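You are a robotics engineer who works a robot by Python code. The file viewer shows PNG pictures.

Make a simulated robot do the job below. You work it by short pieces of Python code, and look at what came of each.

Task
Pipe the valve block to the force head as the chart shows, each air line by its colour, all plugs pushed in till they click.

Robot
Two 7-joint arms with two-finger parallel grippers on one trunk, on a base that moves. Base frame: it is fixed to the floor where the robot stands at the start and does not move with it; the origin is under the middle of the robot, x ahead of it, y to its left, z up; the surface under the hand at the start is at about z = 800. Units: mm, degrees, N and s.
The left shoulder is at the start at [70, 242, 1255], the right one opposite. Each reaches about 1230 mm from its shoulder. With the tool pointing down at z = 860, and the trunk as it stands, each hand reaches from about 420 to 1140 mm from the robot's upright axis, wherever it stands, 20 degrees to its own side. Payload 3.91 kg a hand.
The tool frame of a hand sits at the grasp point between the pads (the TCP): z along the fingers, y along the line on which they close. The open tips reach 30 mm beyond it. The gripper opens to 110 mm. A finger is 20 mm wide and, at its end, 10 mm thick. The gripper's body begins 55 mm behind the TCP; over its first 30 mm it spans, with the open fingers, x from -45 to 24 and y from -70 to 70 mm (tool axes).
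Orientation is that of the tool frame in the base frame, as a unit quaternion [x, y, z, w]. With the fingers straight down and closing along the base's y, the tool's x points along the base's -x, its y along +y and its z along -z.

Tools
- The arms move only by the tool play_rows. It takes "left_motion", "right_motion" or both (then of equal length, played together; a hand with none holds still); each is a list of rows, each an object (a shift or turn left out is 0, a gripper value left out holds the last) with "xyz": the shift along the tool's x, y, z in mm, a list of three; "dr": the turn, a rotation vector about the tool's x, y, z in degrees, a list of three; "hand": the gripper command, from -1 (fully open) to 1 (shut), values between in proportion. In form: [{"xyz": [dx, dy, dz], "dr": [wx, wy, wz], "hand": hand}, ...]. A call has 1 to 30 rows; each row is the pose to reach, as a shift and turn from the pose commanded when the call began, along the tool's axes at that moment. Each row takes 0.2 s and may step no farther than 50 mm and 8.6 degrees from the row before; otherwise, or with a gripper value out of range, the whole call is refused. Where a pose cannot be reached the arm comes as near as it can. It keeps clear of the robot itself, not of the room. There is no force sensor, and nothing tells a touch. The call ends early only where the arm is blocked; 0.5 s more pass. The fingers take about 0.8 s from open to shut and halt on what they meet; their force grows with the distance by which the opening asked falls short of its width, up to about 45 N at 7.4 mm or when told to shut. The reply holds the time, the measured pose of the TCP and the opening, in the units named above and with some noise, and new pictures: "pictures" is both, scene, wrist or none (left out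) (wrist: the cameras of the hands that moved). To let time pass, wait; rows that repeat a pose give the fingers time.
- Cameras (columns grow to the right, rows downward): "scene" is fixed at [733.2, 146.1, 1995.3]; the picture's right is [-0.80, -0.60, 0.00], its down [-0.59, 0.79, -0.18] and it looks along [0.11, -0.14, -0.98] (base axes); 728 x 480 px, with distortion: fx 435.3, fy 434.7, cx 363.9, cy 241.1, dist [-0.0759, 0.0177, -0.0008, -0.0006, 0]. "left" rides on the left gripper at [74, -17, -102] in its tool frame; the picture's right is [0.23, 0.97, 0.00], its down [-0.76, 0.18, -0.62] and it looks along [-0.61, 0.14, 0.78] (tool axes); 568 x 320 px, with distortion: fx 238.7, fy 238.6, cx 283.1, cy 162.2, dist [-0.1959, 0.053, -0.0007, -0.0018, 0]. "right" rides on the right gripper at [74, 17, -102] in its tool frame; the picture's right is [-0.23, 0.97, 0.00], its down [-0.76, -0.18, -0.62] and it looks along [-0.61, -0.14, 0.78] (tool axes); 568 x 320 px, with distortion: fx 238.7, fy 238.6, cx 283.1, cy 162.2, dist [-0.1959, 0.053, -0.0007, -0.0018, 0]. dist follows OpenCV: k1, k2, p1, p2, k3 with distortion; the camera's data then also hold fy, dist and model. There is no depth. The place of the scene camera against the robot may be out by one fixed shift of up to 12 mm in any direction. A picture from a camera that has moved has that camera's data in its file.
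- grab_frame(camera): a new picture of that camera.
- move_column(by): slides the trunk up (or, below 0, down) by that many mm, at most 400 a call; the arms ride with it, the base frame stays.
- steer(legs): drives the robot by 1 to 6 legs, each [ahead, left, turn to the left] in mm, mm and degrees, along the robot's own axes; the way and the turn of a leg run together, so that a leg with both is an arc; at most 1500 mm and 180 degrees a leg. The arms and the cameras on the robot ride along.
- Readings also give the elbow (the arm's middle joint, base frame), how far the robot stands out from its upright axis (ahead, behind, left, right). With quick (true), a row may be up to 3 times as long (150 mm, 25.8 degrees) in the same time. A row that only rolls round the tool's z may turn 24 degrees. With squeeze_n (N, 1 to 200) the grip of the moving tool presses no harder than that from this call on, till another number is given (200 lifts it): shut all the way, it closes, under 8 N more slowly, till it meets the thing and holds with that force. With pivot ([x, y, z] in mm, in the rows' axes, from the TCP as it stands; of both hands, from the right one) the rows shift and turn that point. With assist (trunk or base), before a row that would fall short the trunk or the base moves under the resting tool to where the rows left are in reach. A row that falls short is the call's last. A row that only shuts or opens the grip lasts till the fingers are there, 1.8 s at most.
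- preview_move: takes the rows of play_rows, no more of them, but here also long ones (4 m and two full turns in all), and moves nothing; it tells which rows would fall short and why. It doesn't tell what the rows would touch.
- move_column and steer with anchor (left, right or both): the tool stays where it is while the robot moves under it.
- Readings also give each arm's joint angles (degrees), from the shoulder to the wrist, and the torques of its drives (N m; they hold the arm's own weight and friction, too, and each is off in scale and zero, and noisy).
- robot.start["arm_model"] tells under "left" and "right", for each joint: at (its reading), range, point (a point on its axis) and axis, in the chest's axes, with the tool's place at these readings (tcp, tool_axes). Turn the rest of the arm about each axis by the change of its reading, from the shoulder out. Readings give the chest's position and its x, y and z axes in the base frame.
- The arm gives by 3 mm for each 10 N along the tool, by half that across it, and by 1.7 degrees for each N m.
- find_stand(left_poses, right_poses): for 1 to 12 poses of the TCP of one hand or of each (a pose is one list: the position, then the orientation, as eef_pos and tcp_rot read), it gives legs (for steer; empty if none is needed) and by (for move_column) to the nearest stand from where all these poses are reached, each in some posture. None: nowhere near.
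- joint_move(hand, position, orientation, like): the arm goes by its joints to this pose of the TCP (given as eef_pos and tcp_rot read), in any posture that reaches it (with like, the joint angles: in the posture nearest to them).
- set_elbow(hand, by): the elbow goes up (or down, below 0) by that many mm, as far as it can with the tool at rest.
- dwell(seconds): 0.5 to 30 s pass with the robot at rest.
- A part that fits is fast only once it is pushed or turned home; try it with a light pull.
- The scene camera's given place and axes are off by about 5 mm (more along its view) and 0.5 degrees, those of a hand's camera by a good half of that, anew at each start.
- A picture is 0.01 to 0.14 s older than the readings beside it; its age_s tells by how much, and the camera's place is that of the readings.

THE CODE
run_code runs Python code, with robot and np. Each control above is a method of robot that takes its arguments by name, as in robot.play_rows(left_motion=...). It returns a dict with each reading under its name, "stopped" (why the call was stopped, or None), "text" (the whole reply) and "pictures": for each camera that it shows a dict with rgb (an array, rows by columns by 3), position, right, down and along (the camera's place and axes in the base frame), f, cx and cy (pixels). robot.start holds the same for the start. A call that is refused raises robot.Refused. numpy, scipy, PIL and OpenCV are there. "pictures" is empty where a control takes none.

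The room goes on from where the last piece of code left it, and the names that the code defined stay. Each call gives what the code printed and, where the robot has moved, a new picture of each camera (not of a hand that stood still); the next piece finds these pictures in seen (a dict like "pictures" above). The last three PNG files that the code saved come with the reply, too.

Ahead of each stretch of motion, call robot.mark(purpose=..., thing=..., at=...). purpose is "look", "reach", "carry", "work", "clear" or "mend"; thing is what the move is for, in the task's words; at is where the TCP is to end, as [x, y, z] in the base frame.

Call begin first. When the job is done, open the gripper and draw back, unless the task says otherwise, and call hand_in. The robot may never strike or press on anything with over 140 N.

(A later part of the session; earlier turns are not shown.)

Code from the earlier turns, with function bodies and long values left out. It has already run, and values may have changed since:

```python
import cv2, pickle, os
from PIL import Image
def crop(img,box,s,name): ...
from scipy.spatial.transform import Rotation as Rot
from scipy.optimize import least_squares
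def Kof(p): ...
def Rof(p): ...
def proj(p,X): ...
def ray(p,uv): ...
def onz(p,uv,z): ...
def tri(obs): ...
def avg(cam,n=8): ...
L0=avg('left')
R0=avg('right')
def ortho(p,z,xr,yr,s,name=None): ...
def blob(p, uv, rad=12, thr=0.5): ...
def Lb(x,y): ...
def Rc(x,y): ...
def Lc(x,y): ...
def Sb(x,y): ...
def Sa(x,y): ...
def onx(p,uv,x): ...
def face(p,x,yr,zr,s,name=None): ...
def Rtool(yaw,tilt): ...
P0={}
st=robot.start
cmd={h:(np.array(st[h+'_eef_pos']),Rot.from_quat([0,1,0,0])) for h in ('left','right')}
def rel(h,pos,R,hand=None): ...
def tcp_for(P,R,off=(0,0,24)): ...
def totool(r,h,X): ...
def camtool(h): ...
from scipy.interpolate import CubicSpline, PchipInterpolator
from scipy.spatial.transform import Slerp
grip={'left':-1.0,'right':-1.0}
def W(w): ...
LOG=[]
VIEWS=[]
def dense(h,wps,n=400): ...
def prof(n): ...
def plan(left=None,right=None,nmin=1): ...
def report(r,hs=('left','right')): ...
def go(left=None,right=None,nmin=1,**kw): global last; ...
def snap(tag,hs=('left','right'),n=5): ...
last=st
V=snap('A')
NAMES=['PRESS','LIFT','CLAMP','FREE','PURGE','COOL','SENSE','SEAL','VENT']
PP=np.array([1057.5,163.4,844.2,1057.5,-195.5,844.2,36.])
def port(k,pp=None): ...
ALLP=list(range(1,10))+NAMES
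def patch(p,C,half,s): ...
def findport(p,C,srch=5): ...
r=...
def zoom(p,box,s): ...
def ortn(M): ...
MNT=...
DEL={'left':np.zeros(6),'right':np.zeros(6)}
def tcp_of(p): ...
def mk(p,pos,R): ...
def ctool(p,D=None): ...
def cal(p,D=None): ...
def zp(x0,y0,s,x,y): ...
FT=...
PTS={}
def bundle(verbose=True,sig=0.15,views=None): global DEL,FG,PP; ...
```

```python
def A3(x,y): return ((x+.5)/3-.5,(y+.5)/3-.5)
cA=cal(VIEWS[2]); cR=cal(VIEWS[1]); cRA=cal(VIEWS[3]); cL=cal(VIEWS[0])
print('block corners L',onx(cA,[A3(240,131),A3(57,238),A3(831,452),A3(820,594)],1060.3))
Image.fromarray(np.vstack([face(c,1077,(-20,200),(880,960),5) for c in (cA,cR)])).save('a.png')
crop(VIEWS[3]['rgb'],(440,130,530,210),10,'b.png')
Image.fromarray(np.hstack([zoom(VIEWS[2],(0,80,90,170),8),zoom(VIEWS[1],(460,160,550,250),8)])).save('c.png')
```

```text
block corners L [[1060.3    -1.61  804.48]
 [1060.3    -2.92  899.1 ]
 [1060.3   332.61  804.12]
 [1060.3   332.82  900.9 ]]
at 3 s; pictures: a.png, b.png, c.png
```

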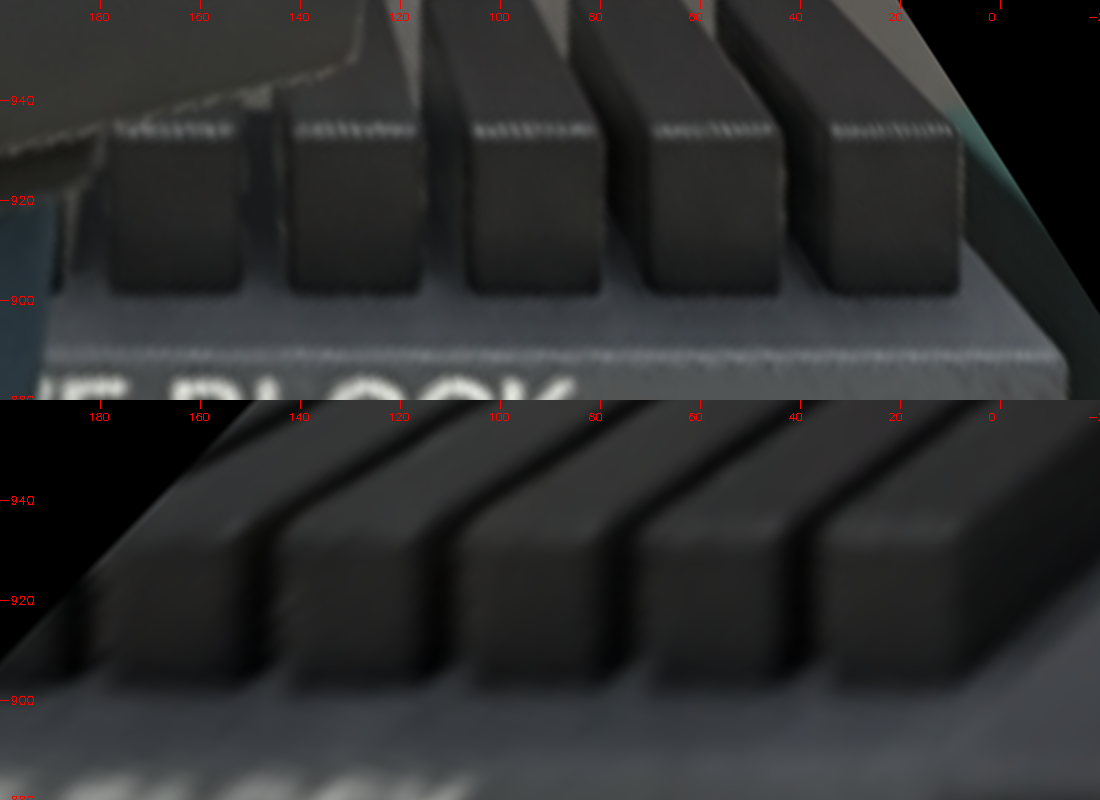

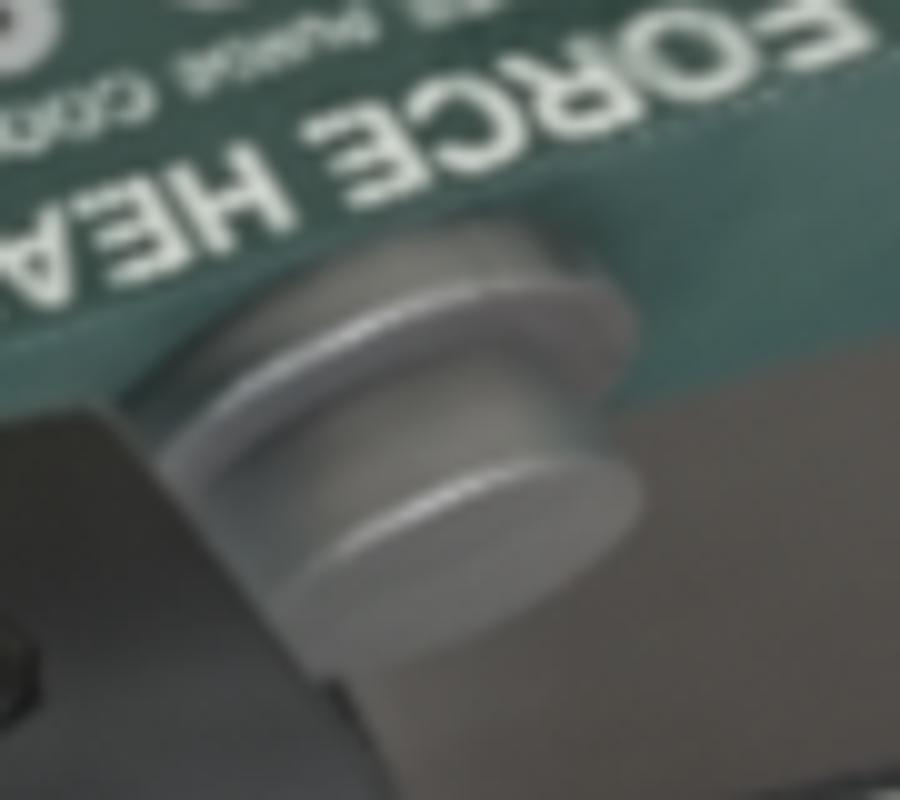

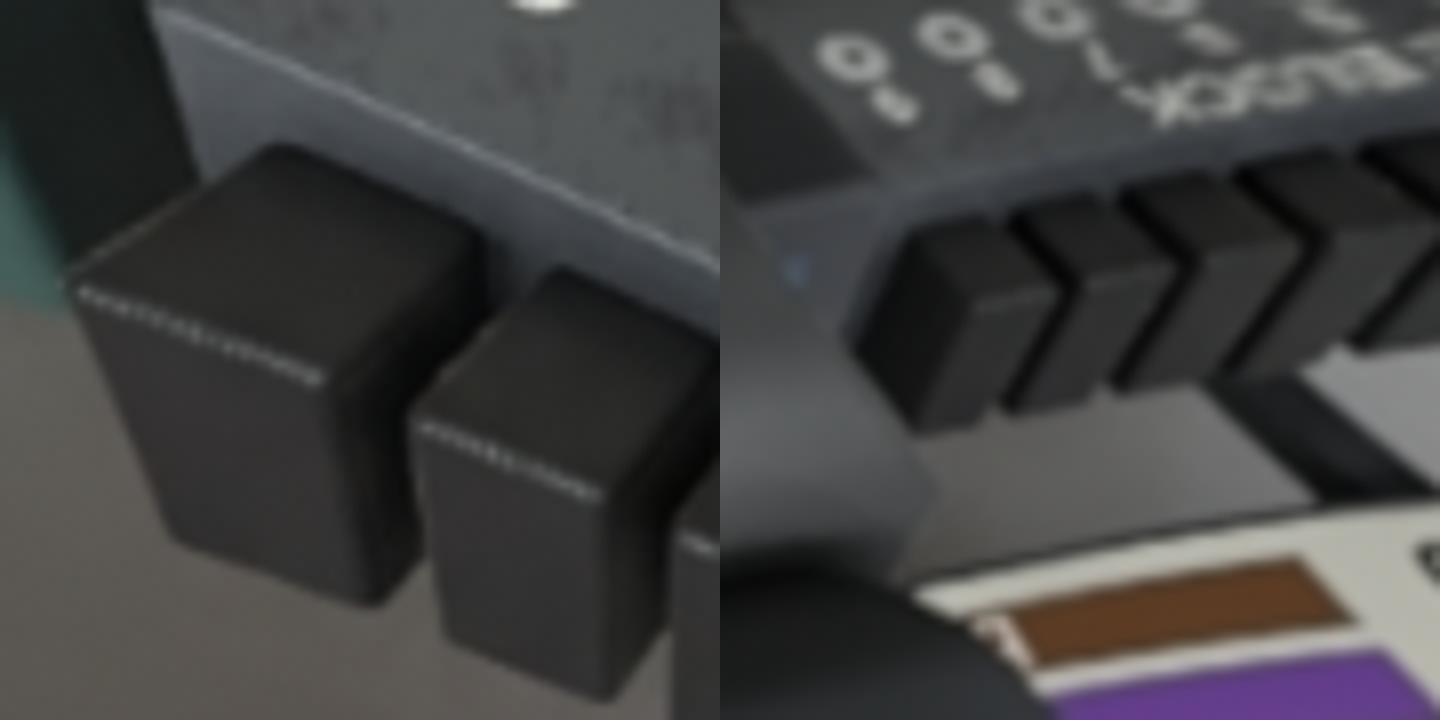

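```python
T=16; ZT=804.2; ZP=ZT+7; OFF=np.array([1.5,0,26.9])
def gpose(x,y,yaw,up=0):
    R=Rtool(yaw,T); return tcp_for([x,y,ZP+up],R,OFF),R
print(onz(cA,proj(cA,[985,285,809]),ZP),onz(cRA,proj(cRA,[881.5,-451,809]),ZP))
G={'left':(983.8,284,83),'right':(880.4,-450.3,-96)}
r=go(left=[(*gpose(*G['left'],30),W(28))],right=[(*gpose(*G['right'],30),W(28))])
V=snap('hov_brown')
for h in V:
    pos,R=tcp_of(V[h]); print(h,pos-cmd[h][0],(R*cmd[h][1].inv()).as_rotvec(degrees=True))
Image.fromarray(np.hstack([zoom(V[h],(210,20,350,200),6) for h in V])).save('a.png')
```

```text
[[983.54 283.99 811.2 ]] [[ 880.32 -450.26  811.2 ]]
t 6.5 stopped: None
left pos [982.2 278.3 870. ] err [-0.87  0.23  2.53] rot err [0.05 0.06 0.13] w 28.9 q [73.1, 30.2, -80.8, 65.8, -117.9, 91.8, -61.3] tq [57.14, 5.12, 15.6, 3.33, 0.11, 0.07, -0.06]
right pos [ 879.4 -443.3  868.1] err [-1.62  1.06  0.63] rot err [0.07 0.34 0.3 ] w 28.2 q [54.7, 43.8, -54.2, 81.0, -129.7, 103.4, -58.3] tq [54.85, 7.11, 17.9, 9.9, -0.75, 0.27, 0.08]
left [-1.97  0.32  1.69] [0.17 0.21 0.14]
right [-1.26  1.39  2.27] [-0.02  0.33  0.23]
at 7 s; pictures: scene, right, left, a.png
```

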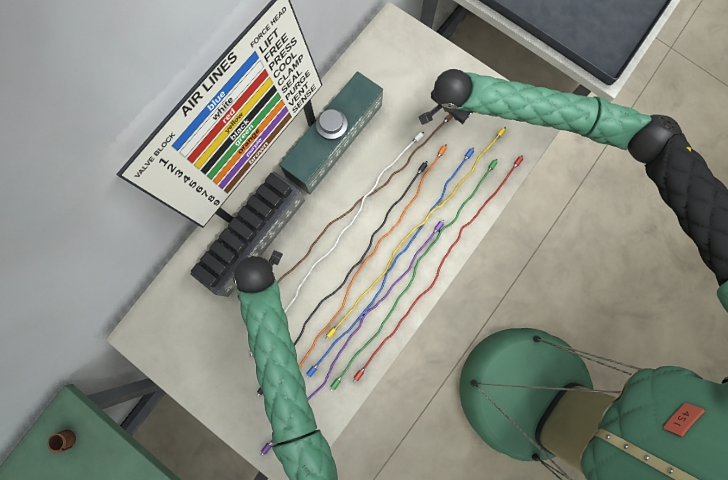

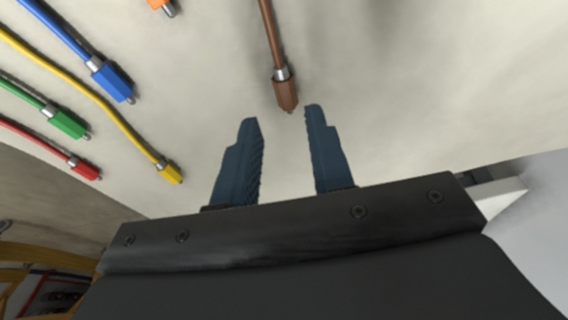

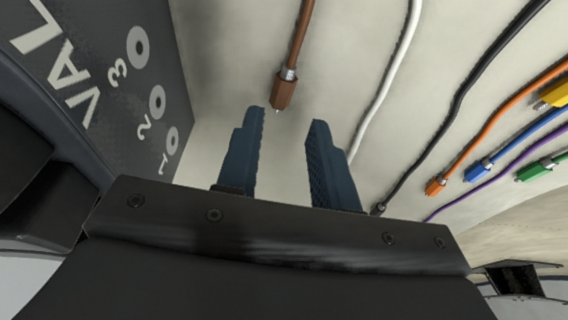

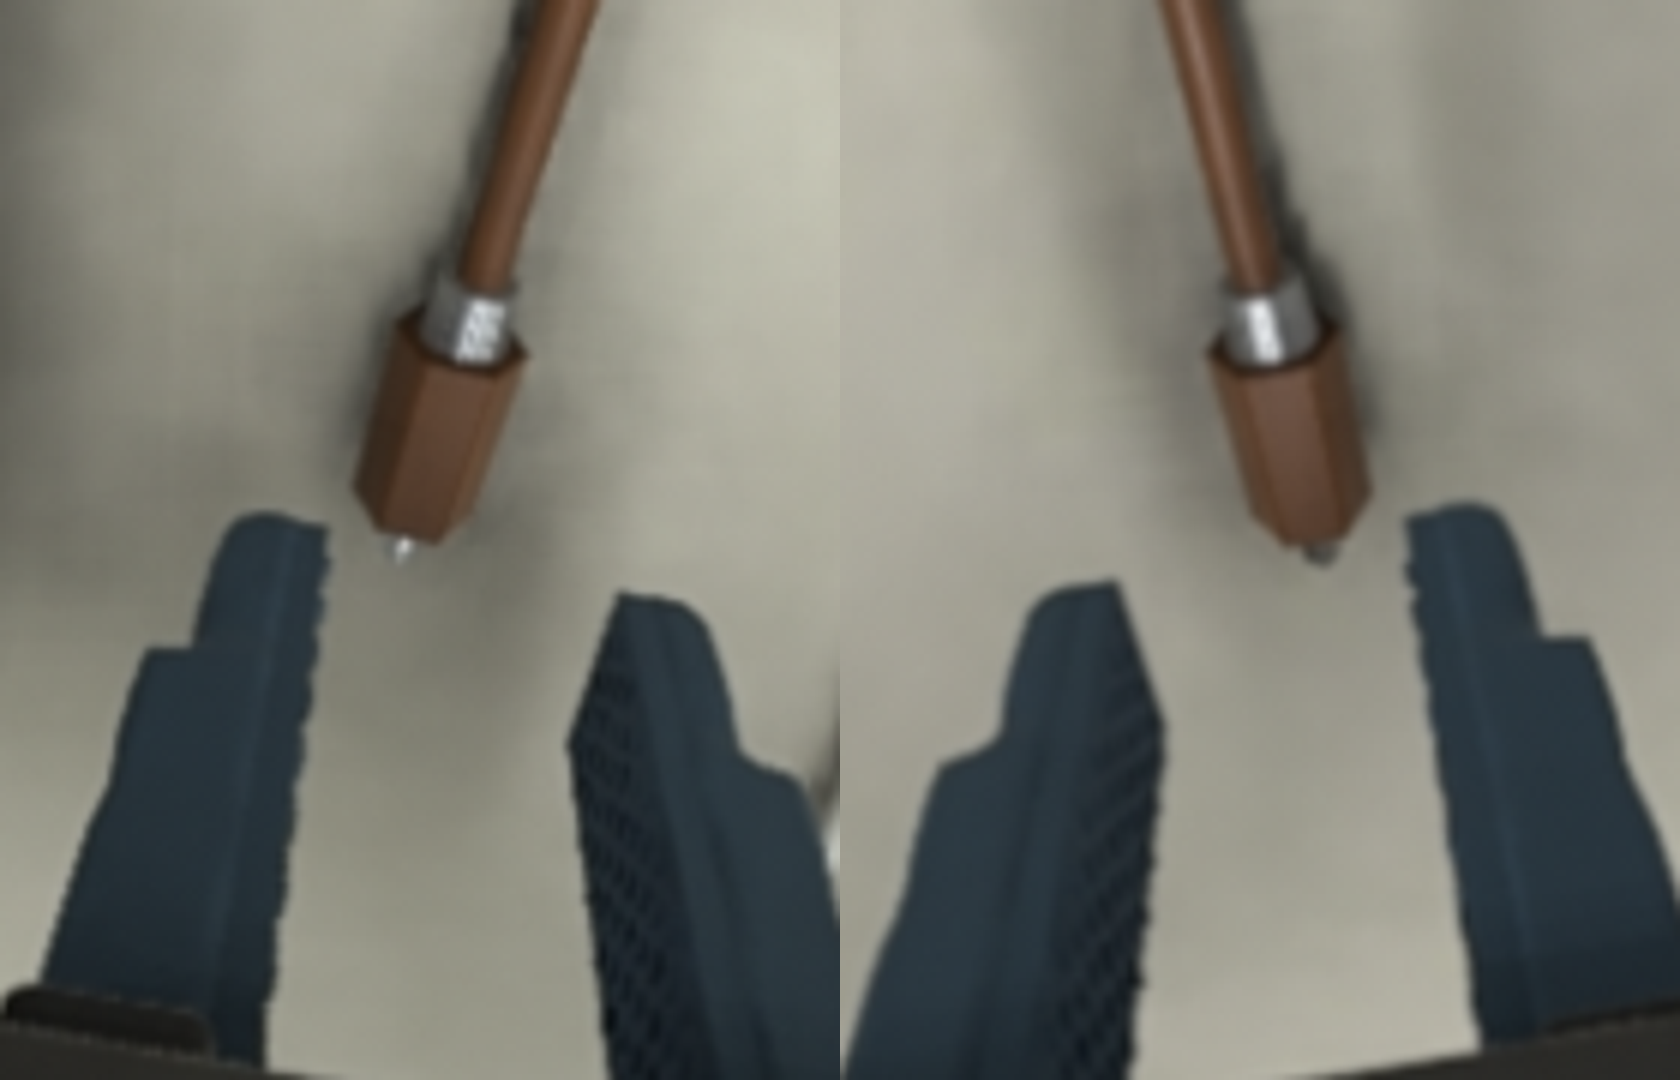

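```python
PL={'R':8.0,'L':26.,'fr':5.2,'fl':8.,'pr':3.2,'pl':9.5,'hr':3.}
def plugR(yaw,pitch=0,roll=0): return Rot.from_euler('ZYX',[yaw,-pitch,roll],degrees=True)
def cyl(o,d,r,x0,x1):
    a=d[:,1]**2+d[:,2]**2; b=o[1]*d[:,1]+o[2]*d[:,2]; c=o[1]**2+o[2]**2-r*r; D=b*b-a*c
    s=np.sqrt(np.maximum(D,0)); t0=(-b-s)/a;t1=(-b+s)/a
    ta=(x0-o[0])/d[:,0];tb=(x1-o[0])/d[:,0]; lo=np.minimum(ta,tb);hi=np.maximum(ta,tb)
    t=np.maximum(t0,lo); ok=(D>0)&(t<np.minimum(t1,hi))
    return np.where(ok,t,np.inf),lo>t0
def render(pos,dirs,C,R,g):
    o=R.inv().apply(pos-C); d=dirs@R.as_matrix(); L=g['L']/2; ap=g['R']*np.cos(np.pi/6)
    an=np.radians(30+60*np.arange(6)); N=np.r_[np.c_[np.zeros(6),np.cos(an),np.sin(an)],[[1,0,0],[-1,0,0]]]; off=np.r_[np.full(6,ap),L,L]
    dn=d@N.T; tt=(off-N@o)/dn; tin=np.where(dn<0,tt,-np.inf); tout=np.where(dn>0,tt,np.inf).min(1)
    lab=tin.argmax(1)+1; t=tin.max(1); t=np.where(t<tout,t,np.inf); lab=np.where(np.isfinite(t),lab,0)
    for k,(r_,a,b) in {9:(g['fr'],-L-g['fl'],-L),11:(g['pr'],L,L+g['pl']-g['pr']),13:(g['hr'],-L-40,-L-g['fl'])}.items():
        tc,cap=cyl(o,d,r_,a,b); m=tc<t; lab=np.where(m,k+cap,lab); t=np.minimum(t,tc)
    oc=o-[L+g['pl']-g['pr'],0,0]; b=d@oc; D=b*b-(oc@oc-g['pr']**2); ts=np.where(D>0,-b-np.sqrt(np.maximum(D,0)),np.inf)
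    lab=np.where(ts<t,11,lab)
    return lab
def hexpts(C,R,g=None):
    g=g or PL; an=np.radians(60*np.arange(6)); L=g['L']/2
    return np.array([[s*L,g['R']*np.cos(a),g['R']*np.sin(a)] for s in(-1,1) for a in an]+[[L+g['pl'],0,0],[-L-g['fl'],0,0]])@R.as_matrix().T+C
class Fit:
    def __init__(s,c,C,R,occ=None,ss=4,pad=6):
        uv=proj(c,hexpts(C,R)); s.c=c; s.ss=ss
        s.u0,s.v0=np.maximum(np.floor(uv.min(0)-pad).astype(int),0); s.u1,s.v1=np.minimum(np.ceil(uv.max(0)+pad).astype(int),[568,320])
        us=s.u0-.5+(np.arange((s.u1-s.u0)*ss)+.5)/ss; vs=s.v0-.5+(np.arange((s.v1-s.v0)*ss)+.5)/ss
        U,Vv=np.meshgrid(us,vs); s.sh=U.shape; s.d=ray(c,np.c_[U.ravel(),Vv.ravel()])
        s.img=c['rgb'][s.v0:s.v1,s.u0:s.u1].astype(float); H,Wd=s.img.shape[:2]
        m=np.zeros((H,Wd),np.uint8); cv2.fillConvexPoly(m,cv2.convexHull((uv-[s.u0,s.v0]).round().astype(np.int32)),1)
        m=cv2.dilate(m,cv2.getStructuringElement(cv2.MORPH_ELLIPSE,(2*pad-1,2*pad-1)))>0
        if occ is not None: m&=~occ[s.v0:s.v1,s.u0:s.u1]
        s.m=m; yy,xx=np.mgrid[:H,:Wd]; s.xx=xx/Wd-.5; s.yy=yy/H-.5
    def res(s,C,R,g=None,blur=0.75):
        lab=render(s.c['position'],s.d,C,R,g or PL).reshape(s.sh); H,Wd=s.m.shape; B=[]
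        def soft(k,b=blur): return cv2.GaussianBlur(cv2.resize(k.astype(np.float32),(Wd,H),interpolation=cv2.INTER_AREA),(0,0),b)
        bg=soft(lab==0); sh=soft(lab>0,3.0)
        B=[bg,bg*s.xx,bg*s.yy,bg*sh,bg*sh*s.xx,bg*sh*s.yy]
        for k in np.unique(lab):
            if k>0: B.append(soft(lab==k))
        body=soft((lab>0)&(lab<7)); B+= [body*s.yy]
        A=np.stack([b[s.m] for b in B],1); Y=s.img[s.m]
        w=1-0.7*np.clip(soft((lab==9)|(lab==11)|(lab>=13),1.0)[s.m]*1.5,0,1) if False else np.ones(len(Y))
        co=np.linalg.solve(A.T@A+1e-3*np.eye(A.shape[1]),A.T@Y)
        s.syn=np.zeros_like(s.img); s.syn[s.m]=A@co
        e=Y-A@co; l=e.mean(1,keepdims=True)
        return np.c_[l*0.8,(e-l)*1.5].ravel()
def lsq(f,x0,step,it=12,fs=10):
    x=np.array(x0,float); step=np.array(step,float)
    cost=lambda r:np.sum(np.sqrt(1+(r/fs)**2))
    r=f(x); c0=cost(r)
    for i in range(it):
        J=np.stack([(f(x+np.eye(len(x))[j]*step[j])-f(x-np.eye(len(x))[j]*step[j]))/2 for j in range(len(x))],1)
        w=1/np.sqrt(1+(r/fs)**2); dx=-np.linalg.solve((J*w[:,None]).T@J+1e-6*np.eye(len(x)),(J*w[:,None]).T@r)*step
        best=None
        for a in (2.5,1.2,0.5):
            r2=f(x+a*dx); c2=cost(r2)
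            if c2<c0 and(best is None or c2<best[0]): best=(c2,a,r2)
        if best is None: break
        x=x+best[1]*dx; c0=best[0]; r=best[2]
        if np.abs(best[1]*dx/step).max()<0.05: break
    return x,np.sqrt(np.mean(r**2))
def overlay(c,C,R,box=None,s=8,extra=()):
    uv=proj(c,hexpts(C,R))
    if box is None:
        m=uv.mean(0).round().astype(int); box=(m[0]-45,m[1]-45,m[0]+45,m[1]+45)
    im=zoom(c,tuple(int(b) for b in box),s).copy(); f=lambda q:tuple(int(round(v)) for v in ((np.array(q)-box[:2]+.5)*s-.5))
    for i in range(12): cv2.circle(im,f(uv[i]),2,(0,255,255),-1)
    for i in (12,13): cv2.circle(im,f(uv[i]),2,(255,0,255),-1)
    for e in extra: cv2.drawMarker(im,f(proj(c,e)[0]),(0,255,0),0,12,1)
    return im
def fit_table(c,x,y,yaw,occ=None):
    for rep in range(2):
        F=Fit(c,np.array([x,y,ZP]),plugR(yaw),occ)
        (x,y,yaw),e=lsq(lambda q:F.res(np.array([q[0],q[1],ZP]),plugR(q[2])),[x,y,yaw],[.3,.3,1.])
    return x,y,yaw,e
iL,iR=4,5
z6=lambda x,y:zp(210,20,6,x,y)
FT+=[(4,z6(329,527),1,-1,28.5),(4,z6(620,590),1,1,28.5),(4,z6(567,745),-1,1,28.5),(5,z6(1117-840,580),1,-1,28.3),(5,z6(1166-840,727),-1,-1,28.3),(5,z6(1405-840,520),1,1,28.3)]
def addports(p,thr=0.9,ks=None,srch=5):
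    p['ports']={}; c=cal(p)
    for k in (ks or ALLP):
        f=findport(c,port(k),srch)
        if f and f[1]>thr: p['ports'][k]=f[0]; print(p['tag'],p['h'],k,round(f[1],2),f[2])
addports(VIEWS[4]); bundle()
import time; t0=time.time()
for h,idx in (('left',[2,4]),('right',[3,5])):
    for i in idx: print(h,i,np.round(fit_table(cal(VIEWS[i]),*G[h]),2))
print(time.time()-t0)
```

```text
hov_brown left 1 0.96 [ 0.   -1.05 -0.54]
hov_brown left 2 0.95 [ 0.   -1.38 -0.7 ]
hov_brown left 3 0.96 [ 0.   -1.49 -0.68]
DEL {'left': array([ 0.65, -2.88, -1.72, -0.19, -0.2 , -0.38]), 'right': array([-0.19,  0.42, -1.23,  0.08, -0.28,  0.02])} 
PP [1060.66  164.86  845.53 1060.62 -194.38  845.63   36.  ] FG [ 9.51 -9.78 29.68  1.15] 
sd [0.29 0.19 0.75 0.03 0.03 0.03 0.4  0.18 0.79 0.06 0.08 0.04 0.19 0.18 0.73 0.21 0.21 0.71 0.02 0.38 0.44 0.71 0.14]
start left 14 mean [0.04 0.07] rms 0.08
start right 6 mean [0.03 0.03] rms 0.06
A left 7 mean [-0.07 -0.41] rms 0.32
A right 7 mean [-0.03 -0.04] rms 0.09
hov_brown left 3 mean [-0.05  0.35] rms 0.35
ft [ 0.66  0.01  0.67 -0.85 -0.18  0.07 -0.56 -0.06  0.27  0.08  0.06 -0.01  0.17 -0.05 -0.29  0.02 -0.02  0.29  0.6   0.04 -0.21  0.3   0.02  0.09  0.12 -0.3
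  0.01  0.32  0.27  0.21 -0.12  0.19  0.05 -1.03 -0.2  -0.18  0.09  0.31  0.15 -0.39]
g []
{}
left 2 [984.13 283.31  82.86   4.39]
left 4 [986.27 281.33  83.07   6.73]
right 3 [ 881.22 -449.58  -95.65    4.95]
right 5 [ 882.78 -448.97  -98.      6.54]
3.3193273544311523
at 7 s; pictures: none, as the robot has not moved
```

```python
ZP=808.5
def fingmask(p,w):
    c=ctool(p); m=np.zeros((320,568),np.uint8)
    for sy in(-1,1):
        for (z0,z1,th) in((-5,30,10.5),(-55,8,17)):
            pts=np.array([[x,sy*(w/2+1.1+t),z] for x in(-10,10) for t in(0,th) for z in (z0,z1)])
            cv2.fillConvexPoly(m,cv2.convexHull((proj(c,pts)*16).round().astype(np.int32)),1,8,4)
    e=proj(c,[[24,y,-55] for y in np.linspace(-57,57,20)]); poly=np.r_[e,[[e[-1,0]+40,319],[e[0,0]-40,319]]]
    cv2.fillPoly(m,[poly.round().astype(np.int32)],1)
    return cv2.dilate(m,np.ones((3,3),np.uint8))>0
EST={k:[v[0]+2,v[1]+1.5,90 if k[-1]=='L' else -90] for k,v in P0.items()}
EST['brownL'][2]=83;EST['brownR'][2]=-96;EST['whiteR'][2]=-97;EST['orangeR'][2]=-87
def visible(c,X,occ,mar=4):
    Xc=(X-c['position'])@Rof(c).T
    if (Xc[:,2]<30).any() or np.abs(Xc[:,0]/Xc[:,2]).max()>1.45: return False
    uv=proj(c,X).round().astype(int)
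    if uv[:,0].min()<mar or uv[:,0].max()>567-mar or uv[:,1].min()<mar or uv[:,1].max()>319-mar: return False
    return not occ[uv[:,1],uv[:,0]].any()
PTS={};OBS={}
for k in EST:
    for i,p in enumerate(VIEWS):
        c=cal(p); occ=fingmask(p,p['read'][p['h']+'_grip_width']); x,y,yaw=EST[k]
        if not visible(c,hexpts(np.array([x,y,ZP]),plugR(yaw))[:12],occ): continue
        if np.linalg.norm(c['position']-[x,y,ZP])>620: continue
        f=fit_table(c,x,y,yaw,occ); print(k,i,np.round(f,1)); OBS.setdefault(k,[]).append((i,proj(c,[f[0],f[1],ZP])[0],f))
```

```text
brownL 0 [984.6 284.1  83.3   2.8]
brownL 2 [986.  284.4  82.7   4.4]
brownL 4 [986.2 283.4  82.9   6.5]
whiteL 0 [912.3 397.2  91.7   2.9]
whiteL 2 [912.8 395.8  90.7   3.7]
blackL 0 [832.3 463.1  92.8   2.3]
blackL 2 [833.1 463.2  92.5   3.4]
orangeL 0 [789.8 386.9  93.6   3.4]
orangeL 2 [790.5 387.   93.8   5.4]
orangeL 4 [790.1 385.9  93.1   8.4]
blueL 0 [758.3 348.4  87.1   3.6]
blueL 2 [758.9 348.4  87.5   7.1]
blueL 4 [758.3 347.7  86.4   9.9]
purpleL 2 [730.  573.6  89.8   4.5]
whiteR 1 [ 918.1 -347.9 -100.     2.4]
whiteR 3 [ 918.2 -346.6  -99.2    4.5]
blackR 1 [ 854.  -280.6  -88.3    6.7]
orangeR 1 [ 839.4 -355.2  -86.     4.3]
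brownR 1 [ 881.8 -452.   -96.7    2.7]
brownR 3 [ 882.7 -450.4  -95.6    4.9]
brownR 5 [ 882.3 -450.9  -98.1    6.4]
blueR 1 [ 772.4 -394.9  -88.4    3.5]
blueR 5 [ 771.8 -393.9  -88.5    9.9]
yellowR 1 [ 735.8 -504.5  -92.5    4.3]
yellowR 5 [ 734.8 -503.5  -91.8    7.8]
greenR 1 [ 699.7 -407.9  -89.2    3.4]
greenR 5 [ 699.  -406.8  -87.6    9. ]
redR 1 [ 646.9 -461.9  -90.7    4.2]
redR 5 [ 645.  -461.4  -89.2    8.3]
purpleR 1 [ 719.1 -170.   -90.8    7.3]
redL 0 [654.2 281.1  89.9   4.6]
greenL 0 [688.5 335.4  90.9   3.5]
greenL 4 [688.2 334.8  90.1   9.6]
yellowL 0 [778.7 237.8  85.2   7. ]
at 7 s; pictures: none, as the robot has not moved
```

```python
PTS={k:[(i,uv) for i,uv,f in o] for k,o in OBS.items() if len(o)>1}
def bundle(verbose=True,sig=0.15,sv=(0.25,0.02)):
    global PP,DEL,FG,ZP,ZT
    names=list(PTS); used=sorted({i for i,p in enumerate(VIEWS) if p.get('ports')}|{i for n in names for i,_ in PTS[n]})
    def un(x): return {'left':x[:6],'right':x[6:12]},x[12:19],x[19:23],x[23],x[24:24+2*len(names)].reshape(-1,2),x[24+2*len(names):].reshape(-1,3)
    def res(x,parts=False):
        D,pp,fg,zp_,X,J=un(x); o=[]; C={}
        for j,i in enumerate(used):
            c=cal(VIEWS[i],D); c['position']=c['position']+J[j]; C[i]=c
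        for i in used:
            p=VIEWS[i]; ks=list(p.get('ports',{}))
            o.append(((proj(C[i],[port(k,pp) for k in ks])-np.array([p['ports'][k] for k in ks]))/sig).ravel() if ks else np.zeros(0))
        f=np.concatenate([(proj(ctool(VIEWS[i],D),[fg[0] if sx>0 else fg[1],sy*(w/2+fg[3]),fg[2]])[0]-uv)/0.4 for i,uv,sx,sy,w in FT])
        g=np.concatenate([(proj(C[i],[*X[j],zp_])[0]-uv)/0.3 for j,n in enumerate(names) for i,uv in PTS[n]])
        pr=np.r_[D['left'][:3]/2,D['left'][3:]/.25,D['right'][:3]/2,D['right'][3:]/.25,(fg-[10,-10,30,0])/[.7,.7,.5,.7],(pp[6]-36)/0.02,(pp[0]-pp[3])/0.1,(pp[2]-pp[5])/0.1,J.ravel()/sv[0]]
        if parts: return o,f,g
        return np.concatenate(o+[f,g,pr])
    X0=[onz(cal(VIEWS[PTS[n][0][0]]),PTS[n][0][1],ZP)[0][:2] for n in names]
    x0=np.r_[DEL['left'],DEL['right'],PP,10,-10,30,0,ZP,np.ravel(X0),np.zeros(3*len(used))]
    s=least_squares(res,x0,loss='soft_l1'); DEL,PP,FG,ZP,X,J=un(s.x); ZT=ZP-7
    if verbose:
        sd=np.sqrt(np.diag(np.linalg.inv(s.jac.T@s.jac)))
        print('DEL',DEL,'\nPP',PP,'FG',FG,'ZP',ZP,'\nsd',sd[:24]); o,f,g=res(s.x,True)
        for i,e,j in zip(used,o,J): print(VIEWS[i]['tag'],VIEWS[i]['h'],len(e)//2,'rms',round(np.sqrt((e**2).mean())*sig,2) if len(e) else '',j)
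        print('ft rms',np.sqrt(np.mean(f**2))*.4,'g rms',np.sqrt(np.mean(g**2))*.3)
    return dict(zip(names,X))
XY=bundle(); print(XY)
ims=[]
for h,i in (('left',4),('right',5)):
    c=cal(VIEWS[i]); occ=fingmask(VIEWS[i],28.5); f=fit_table(c,*G[h],occ); G[h]=f[:3]; print(h,np.round(f,2))
    C=np.array([f[0],f[1],ZP]); F=Fit(c,C,plugR(f[2]),occ)
    q,e=lsq(lambda q:F.res(np.array([q[0],q[1],ZP]),plugR(q[2]),dict(PL,R=q[3],L=q[4],fr=q[5],pl=q[6])),[*f[:3],8,26,5.2,9.5],[.3,.3,1,.2,.4,.2,.4]); print(q,e)
    ims.append(overlay(c,C,plugR(f[2])))
Image.fromarray(np.hstack(ims)).save('a.png')
```

```text
DEL {'left': array([ 0.64, -2.37, -0.9 , -0.11, -0.21, -0.28]), 'right': array([-0.39,  0.33, -0.71,  0.03, -0.2 ,  0.05])} 
PP [1060.12  164.49  845.36 1060.11 -194.94  845.37   35.99] FG [ 9.68 -9.56 29.99  1.06] ZP 807.776571269829 
sd [0.31 0.22 0.62 0.05 0.04 0.04 0.34 0.19 0.61 0.05 0.07 0.04 0.31 0.33 0.66 0.32 0.41 0.66 0.02 0.36 0.42 0.47 0.13 0.7 ]
start left 14 rms 0.04 [0.11 0.55 0.06]
start right 6 rms 0.05 [0.06 0.36 0.01]
A left 7 rms 0.06 [-0.82 -0.45  0.08]
A right 7 rms 0.03 [-0.07 -0.29 -0.15]
hov_brown left 3 rms 0.1 [0.06 0.08 0.14]
hov_brown right 0 rms  [ 0.09 -0.11 -0.16]
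ft rms 0.3040649225882782 g rms 0.15028321835371902
{'brownL': array([986.  , 283.87]), 'whiteL': array([912.6, 395.8]), 'blackL': array([832.89, 462.77]), 'orangeL': array([790.29, 386.64]), 'blueL': array([758.66, 348.3 ]), 'whiteR': array([ 918. , -346.9]), 'brownR': array([ 882.4 , -451.07]), 'blueR': array([ 772.04, -394.15]), 'yellowR': array([ 735.19, -503.53]), 'greenR': array([ 699.36, -407.01]), 'redR': array([ 646.17, -461.13]), 'greenL': array([688.84, 335.48])}
left [986.07 283.61  82.79   6.53]
[985.91 283.99  82.77   7.56  25.56   4.1    6.99] 5.813911756878133
right [ 882.29 -451.18  -98.07    6.38]
[ 882.22 -451.41  -98.45    7.57   25.57    4.34    9.05] 5.848213494049278
at 7 s; pictures: a.png
```

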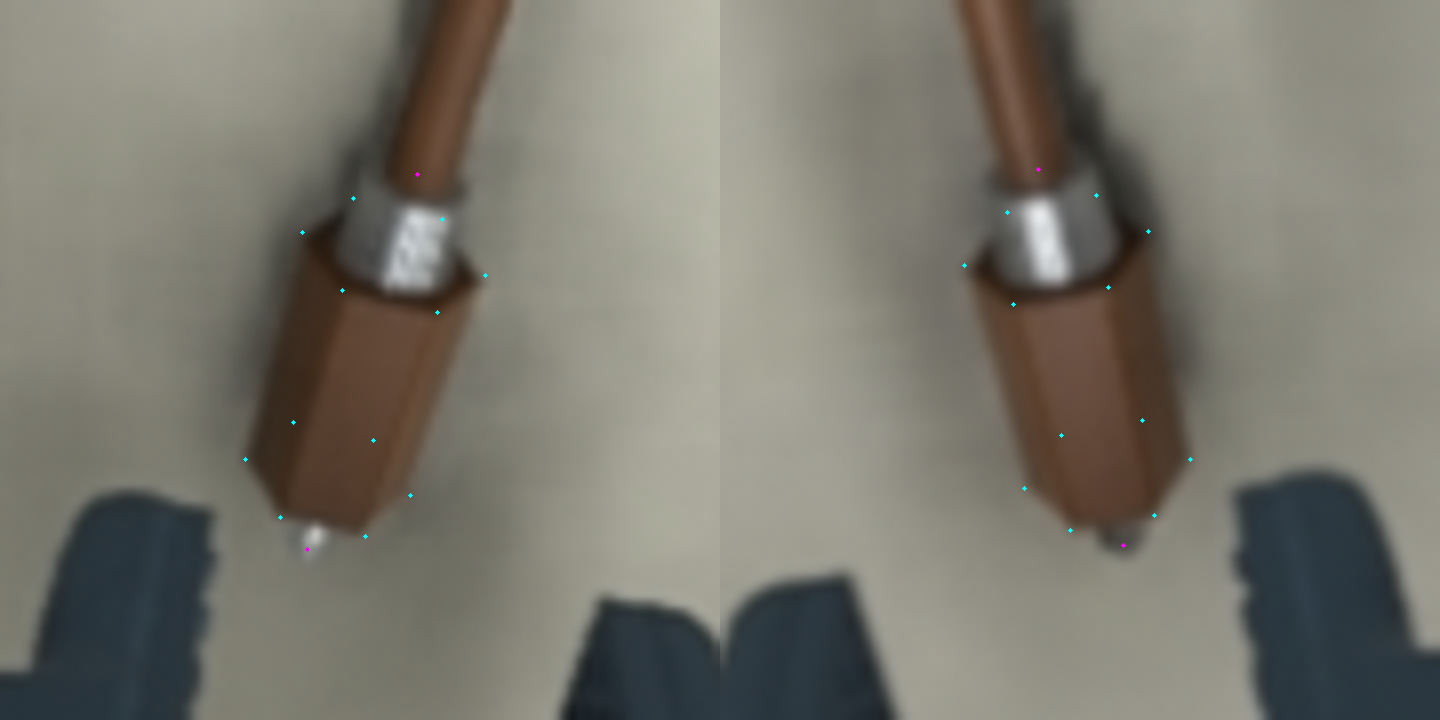

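```python
PL.update(R=7.7,L=25.8,fr=4.8,pl=9.3)
OFF=np.array([-1.2,0,26.9])
def err(p):
    pos,R=tcp_of(p); return pos-p['cmd'][0],R*p['cmd'][1].inv()
def comp(p,pos,R):
    e,Re=err(p); return pos-e,Re.inv()*R
def go2(wps,shut=None,nmin=1,**kw):
    # path, then a row that only works the grip
    global last
    rows,ends=plan(wps.get('left'),wps.get('right'),nmin)
    if shut is not None:
        for h in rows: rows[h].append(dict(rows[h][-1])); rows[h].append(dict(rows[h][-1],hand=shut))
    r=robot.play_rows(**{h+'_motion':v for h,v in rows.items()},**kw)
    for h,e in ends.items(): cmd[h]=(e[0],e[1]); grip[h]=e[2] if shut is None else shut
    last=r; LOG.append(r); report(r,list(rows))
    if r['stopped']: print(r['text'])
    return r
r=go2({h:[comp(V[h],*gpose(*G[h]))] for h in V},shut=1.0,nmin=3)
V=snap('grip_brown')
for h in V:
    pos,R=tcp_of(V[h]); print(h,pos-gpose(*G[h])[0],(R*gpose(*G[h])[1].inv()).as_rotvec(degrees=True))
Image.fromarray(np.hstack([overlay(cal(V[h]),np.array([*G[h][:2],ZP]),plugR(G[h][2])) for h in V])).save('a.png')
```

```text
t 8.3 stopped: None
left pos [986.3 274.5 834. ] err [-0.66 -0.28  2.39] rot err [ 0.04  0.02 -0.05] w 14.5 q [71.6, 28.8, -81.5, 62.9, -118.6, 88.9, -62.2] tq [57.0, 5.02, 16.12, 3.57, 0.03, -0.01, 0.04]
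right pos [ 883.8 -443.5  831.5] err [-0.95  0.59  0.47] rot err [-0.02  0.16  0.13] w 14.3 q [53.5, 42.7, -54.9, 78.4, -130.8, 100.8, -56.3] tq [56.63, 7.37, 17.26, 10.38, -0.65, 0.41, 0.06]
left [2.68 0.35 0.74] [-0.11 -0.11 -0.19]
right [-0.26 -1.46  0.24] [-0.09 -0.11 -0.09]
at 8 s; pictures: scene, right, left, a.png
```

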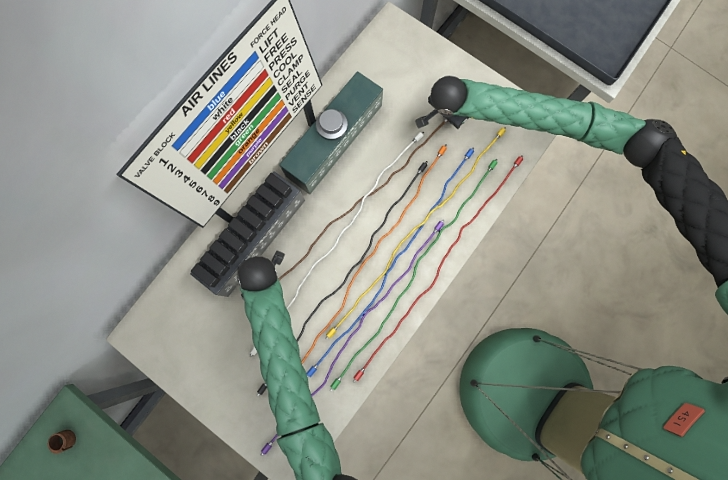

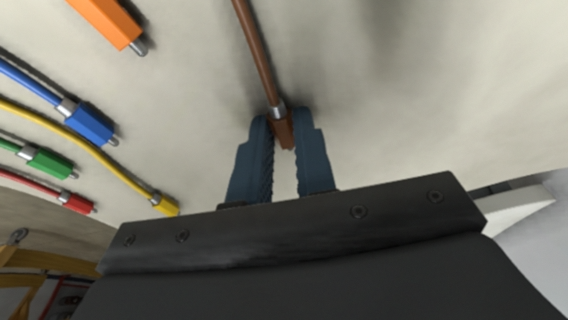

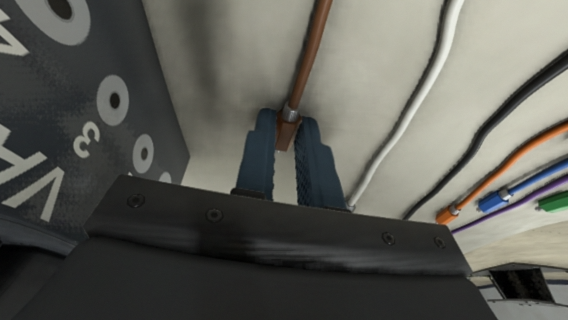

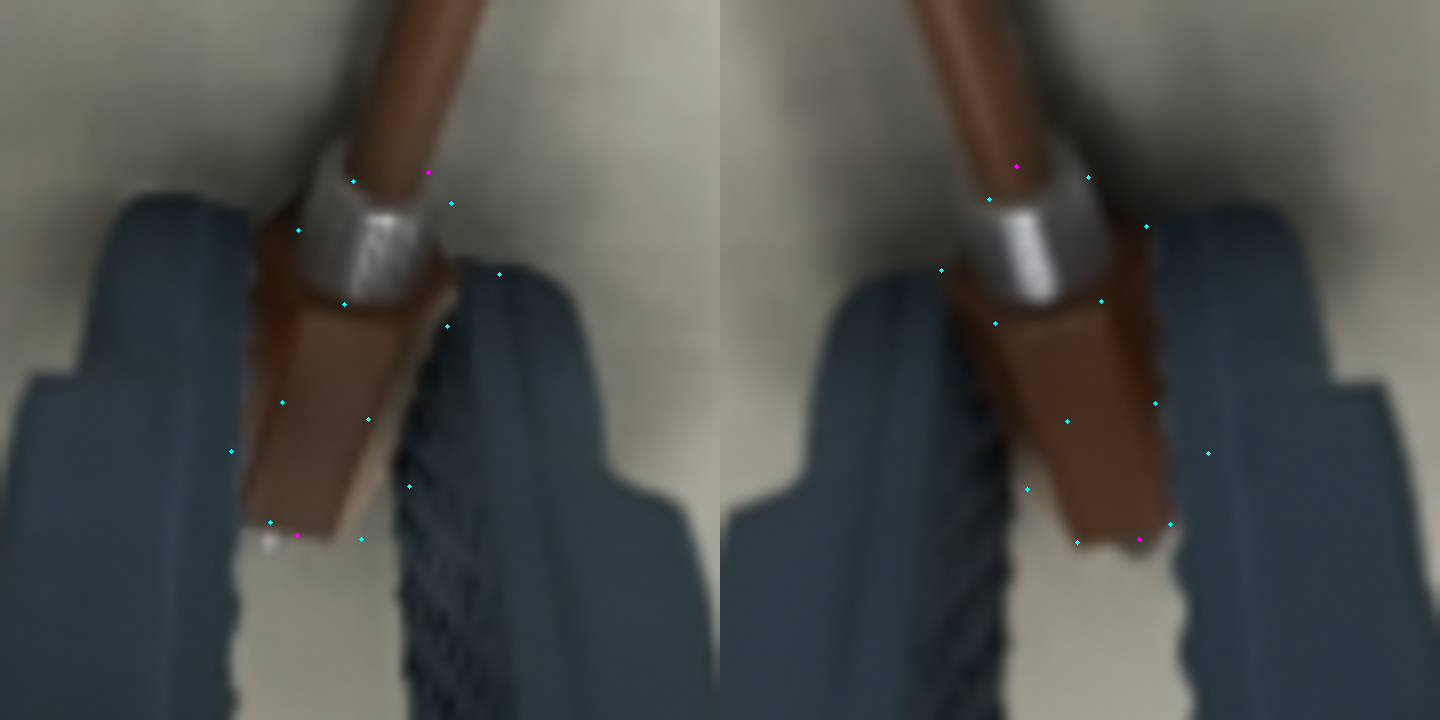

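```python
def render(pos,dirs,C,R,g,fing=None):
    o=R.inv().apply(pos-C); d=dirs@R.as_matrix(); L=g['L']/2; ap=g['R']*np.cos(np.pi/6)
    an=np.radians(30+60*np.arange(6)); N=np.r_[np.c_[np.zeros(6),np.cos(an),np.sin(an)],[[1,0,0],[-1,0,0]]]; off=np.r_[np.full(6,ap),L,L]
    dn=d@N.T; tt=(off-N@o)/dn; tin=np.where(dn<0,tt,-np.inf); tout=np.where(dn>0,tt,np.inf).min(1)
    lab=tin.argmax(1)+1; t=tin.max(1); t=np.where(t<tout,t,np.inf); lab=np.where(np.isfinite(t),lab,0)
    for k,(r_,a,b) in {9:(g['fr'],-L-g['fl'],-L),11:(g['pr'],L,L+g['pl']-g['pr']),13:(g['hr'],-L-40,-L-g['fl'])}.items():
        tc,cap=cyl(o,d,r_,a,b); m=tc<t; lab=np.where(m,k+cap,lab); t=np.minimum(t,tc)
    oc=o-[L+g['pl']-g['pr'],0,0]; b=d@oc; D=b*b-(oc@oc-g['pr']**2); ts=np.where(D>0,-b-np.sqrt(np.maximum(D,0)),np.inf)
    lab=np.where(ts<t,11,lab); t=np.minimum(t,ts)
    if fing is not None: lab=np.where(fing[0]<t,fing[1],lab)
    return lab
class FitH(Fit):
    def __init__(s,c,C,R,w):
        Fit.__init__(s,c,C,R,None,4,4); t=np.full(len(s.d),np.inf); lab=np.zeros(len(s.d),int)
        for j,sy in enumerate((-1,1)):
            a=np.array([-9.7,sy*(w/2+.7),-55]);b=np.array([9.7,sy*(w/2+11),30])
            ta=(a-c['position'])/s.d;tb=(b-c['position'])/s.d; lo=np.minimum(ta,tb);hi=np.maximum(ta,tb).min(1)
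            tt=np.where(lo.max(1)<hi,lo.max(1),np.inf); m=tt<t; lab=np.where(m,20+3*j+lo.argmax(1),lab); t=np.minimum(t,tt)
        s.fing=(t,lab)
    def res(s,C,R,g=None,blur=0.75):
        lab=render(s.c['position'],s.d,C,R,g or PL,s.fing).reshape(s.sh); H,Wd=s.m.shape
        def soft(k,b=blur): return cv2.GaussianBlur(cv2.resize(k.astype(np.float32),(Wd,H),interpolation=cv2.INTER_AREA),(0,0),b)
        bg=soft(lab==0); B=[bg,bg*s.xx,bg*s.yy]
        for k in np.unique(lab):
            if k>0:
                b=soft(lab==k); B.append(b)
                if k<7: B.append(b*s.yy)
        A=np.stack([b[s.m] for b in B],1); Y=s.img[s.m]
        co=np.linalg.solve(A.T@A+1e-2*np.eye(A.shape[1]),A.T@Y)
        s.syn=np.zeros_like(s.img); s.syn[s.m]=A@co
        e=Y-A@co; l=e.mean(1,keepdims=True)
        return np.c_[l*0.6,(e-l)*1.8].ravel()
RT0=Rtool(0,T)   # level frame: x along plug, z up
def inhand(q):
    # q: forward, left, up (level frame, from the nominal place), yaw, pitch, roll
    return OFF+RT0.inv().apply(q[:3]),RT0.inv()*plugR(*q[3:6])
def fit_hand(p,q0,sd=(5,1,0.3,2,3,10),w=None):
    c=ctool(p); w=w or p['read'][p['h']+'_grip_width']; F=FitH(c,*inhand(q0),w); sd=np.array(sd,float); q0=np.array(q0,float)
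    def f(q): return np.r_[F.res(*inhand(q)),np.repeat((q-q0)/sd*8,8)]
    q,e=lsq(f,q0,[.3,.3,.3,1,1,2]); F.res(*inhand(q)); return q,e,F
def up_at_grasp(p):
    pos,R=tcp_of(p); return ZP-(pos+R.apply(OFF))[2]
Q={};ims=[]
for h in V:
    u=up_at_grasp(V[h]); q,e,F=fit_hand(V[h],[0,0,u,0,0,0]); print(h,round(u,2),q,e); Q[h]=q
    q2,e2,_=fit_hand(V[h],[0,0,u,0,0,0],(5,5,5,10,10,10)); print(' free',q2,e2)
    ims.append(overlay(ctool(V[h]),*inhand(q),box=(240,80,330,170)))
Image.fromarray(np.hstack(ims)).save('a.png')
```

```text
left -0.73 [ 0.61  0.08 -0.8   0.3   0.81 -1.72] 3.7965490759861185
 free [ 2.46  0.54 -2.41  0.59  1.92 -0.94] 3.772230288901502
right -0.25 [-1.   -0.02 -0.3   0.69  0.09 -1.06] 5.104210491218165
 free [ 0.34 -0.33 -1.54  0.58  0.7  -1.67] 5.080776249097434
at 8 s; pictures: a.png
```

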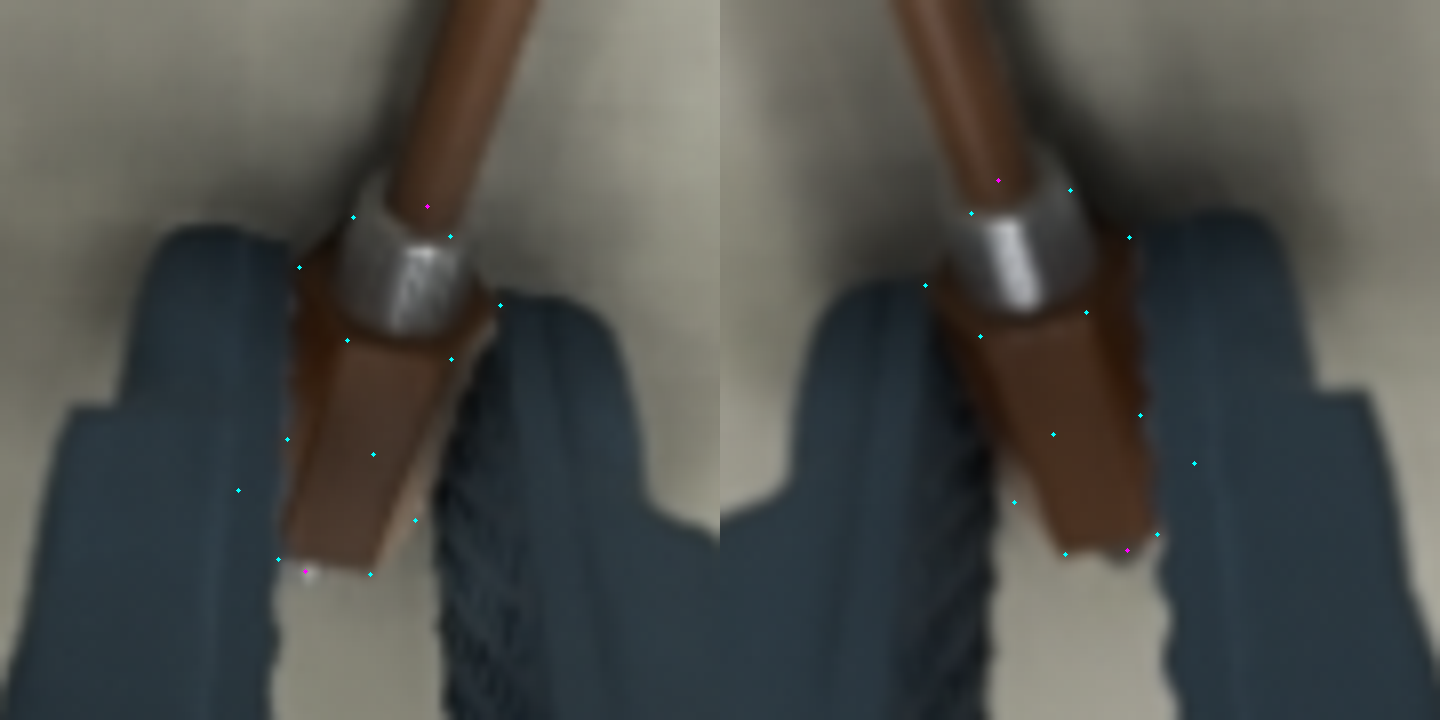

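```python
def ppose(C,yaw,q=None):
    R=Rtool(yaw,T); o=OFF if q is None else inhand(q)[0]
    return tcp_for(C,R,o),R
TIP=PL['L']/2+PL['pl']
def pre(k,gap): return port(k)-[gap+TIP,0,0]
robot.mark(purpose='carry',thing='brown air line to port 9 and SENSE',at=[float(v) for v in ppose(pre(9,7),0)[0]])
r=go(left=[ppose([981,274,845],70),ppose([972,175,885],15),ppose([995,45,858],0),ppose(pre(9,7),0,Q['left'])],
     right=[ppose([888,-442,845],-85),ppose([945,-350,885],-25),ppose([998,-280,858],0),ppose(pre('SENSE',7),0,Q['right'])])
V=snap('pre_brown')
ims=[]
for h in V:
    addports(V[h]); print(h,err(V[h])[0],err(V[h])[1].as_rotvec(degrees=True))
    q,e,F=fit_hand(V[h],Q[h],(1,1,0.4,2,3,10)); print(h,Q[h],q,e)
    ims.append(overlay(ctool(V[h]),*inhand(q),box=(235,90,335,200)))
Image.fromarray(np.hstack(ims)).save('a.png')
```

```text
t 11.8 stopped: None
left pos [1021.5   22.6  872.7] err [-0.24  2.15  1.02] rot err [ 0.24  0.02 -0.08] w 14.5 q [76.4, 15.9, -86.6, 61.5, -114.0, 72.1, -131.5] tq [59.06, 0.26, 15.95, 3.48, 0.14, -0.34, 0.07]
right pos [1021.7 -264.7  873.2] err [-1.64  2.19  2.  ] rot err [-0.02 -0.21  0.11] w 14.3 q [65.5, 31.4, -65.9, 67.8, -122.3, 77.2, -147.6] tq [66.5, 1.44, 17.06, 9.09, -0.38, 0.06, 0.12]
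pre_brown left 1 0.97 [ 0.    0.31 -0.31]
pre_brown left 2 0.97 [ 0.    0.17 -0.28]
pre_brown left 3 0.98 [ 0.    0.06 -0.29]
pre_brown left 4 0.97 [ 0.   -0.01 -0.24]
pre_brown left 5 0.97 [ 0.   -0.07 -0.27]
pre_brown left 6 0.97 [ 0.   -0.08 -0.32]
pre_brown left 7 0.97 [ 0.   -0.07 -0.33]
pre_brown left PRESS 0.97 [ 0.   -0.33 -0.36]
pre_brown left LIFT 0.97 [ 0.   -0.16 -0.36]
pre_brown left CLAMP 0.97 [ 0.    0.01 -0.4 ]
pre_brown left FREE 0.97 [ 0.    0.27 -0.41]
left [1.51 1.98 0.32] [ 0.2   0.04 -0.2 ]
left [ 0.61  0.08 -0.8   0.3   0.81 -1.72] [ 0.63 -0.04 -0.64  0.89 -0.11  0.94] 2.5860933616830266
pre_brown right LIFT 0.97 [ 0.   -0.24  1.32]
pre_brown right CLAMP 0.98 [ 0.   -0.04  1.29]
pre_brown right FREE 0.98 [0.   0.14 1.29]
pre_brown right PURGE 0.98 [0.   0.29 1.27]
pre_brown right COOL 0.95 [0.   0.54 1.22]
pre_brown right VENT 0.98 [0.   0.48 1.16]
right [-0.62  2.55  3.91] [ 0.01 -0.21 -0.03]
right [-1.   -0.02 -0.3   0.69  0.09 -1.06] [-1.21  0.09 -0.08  0.18 -0.82 -1.65] 2.56063718878708
at 13 s; pictures: scene, right, left, a.png
```

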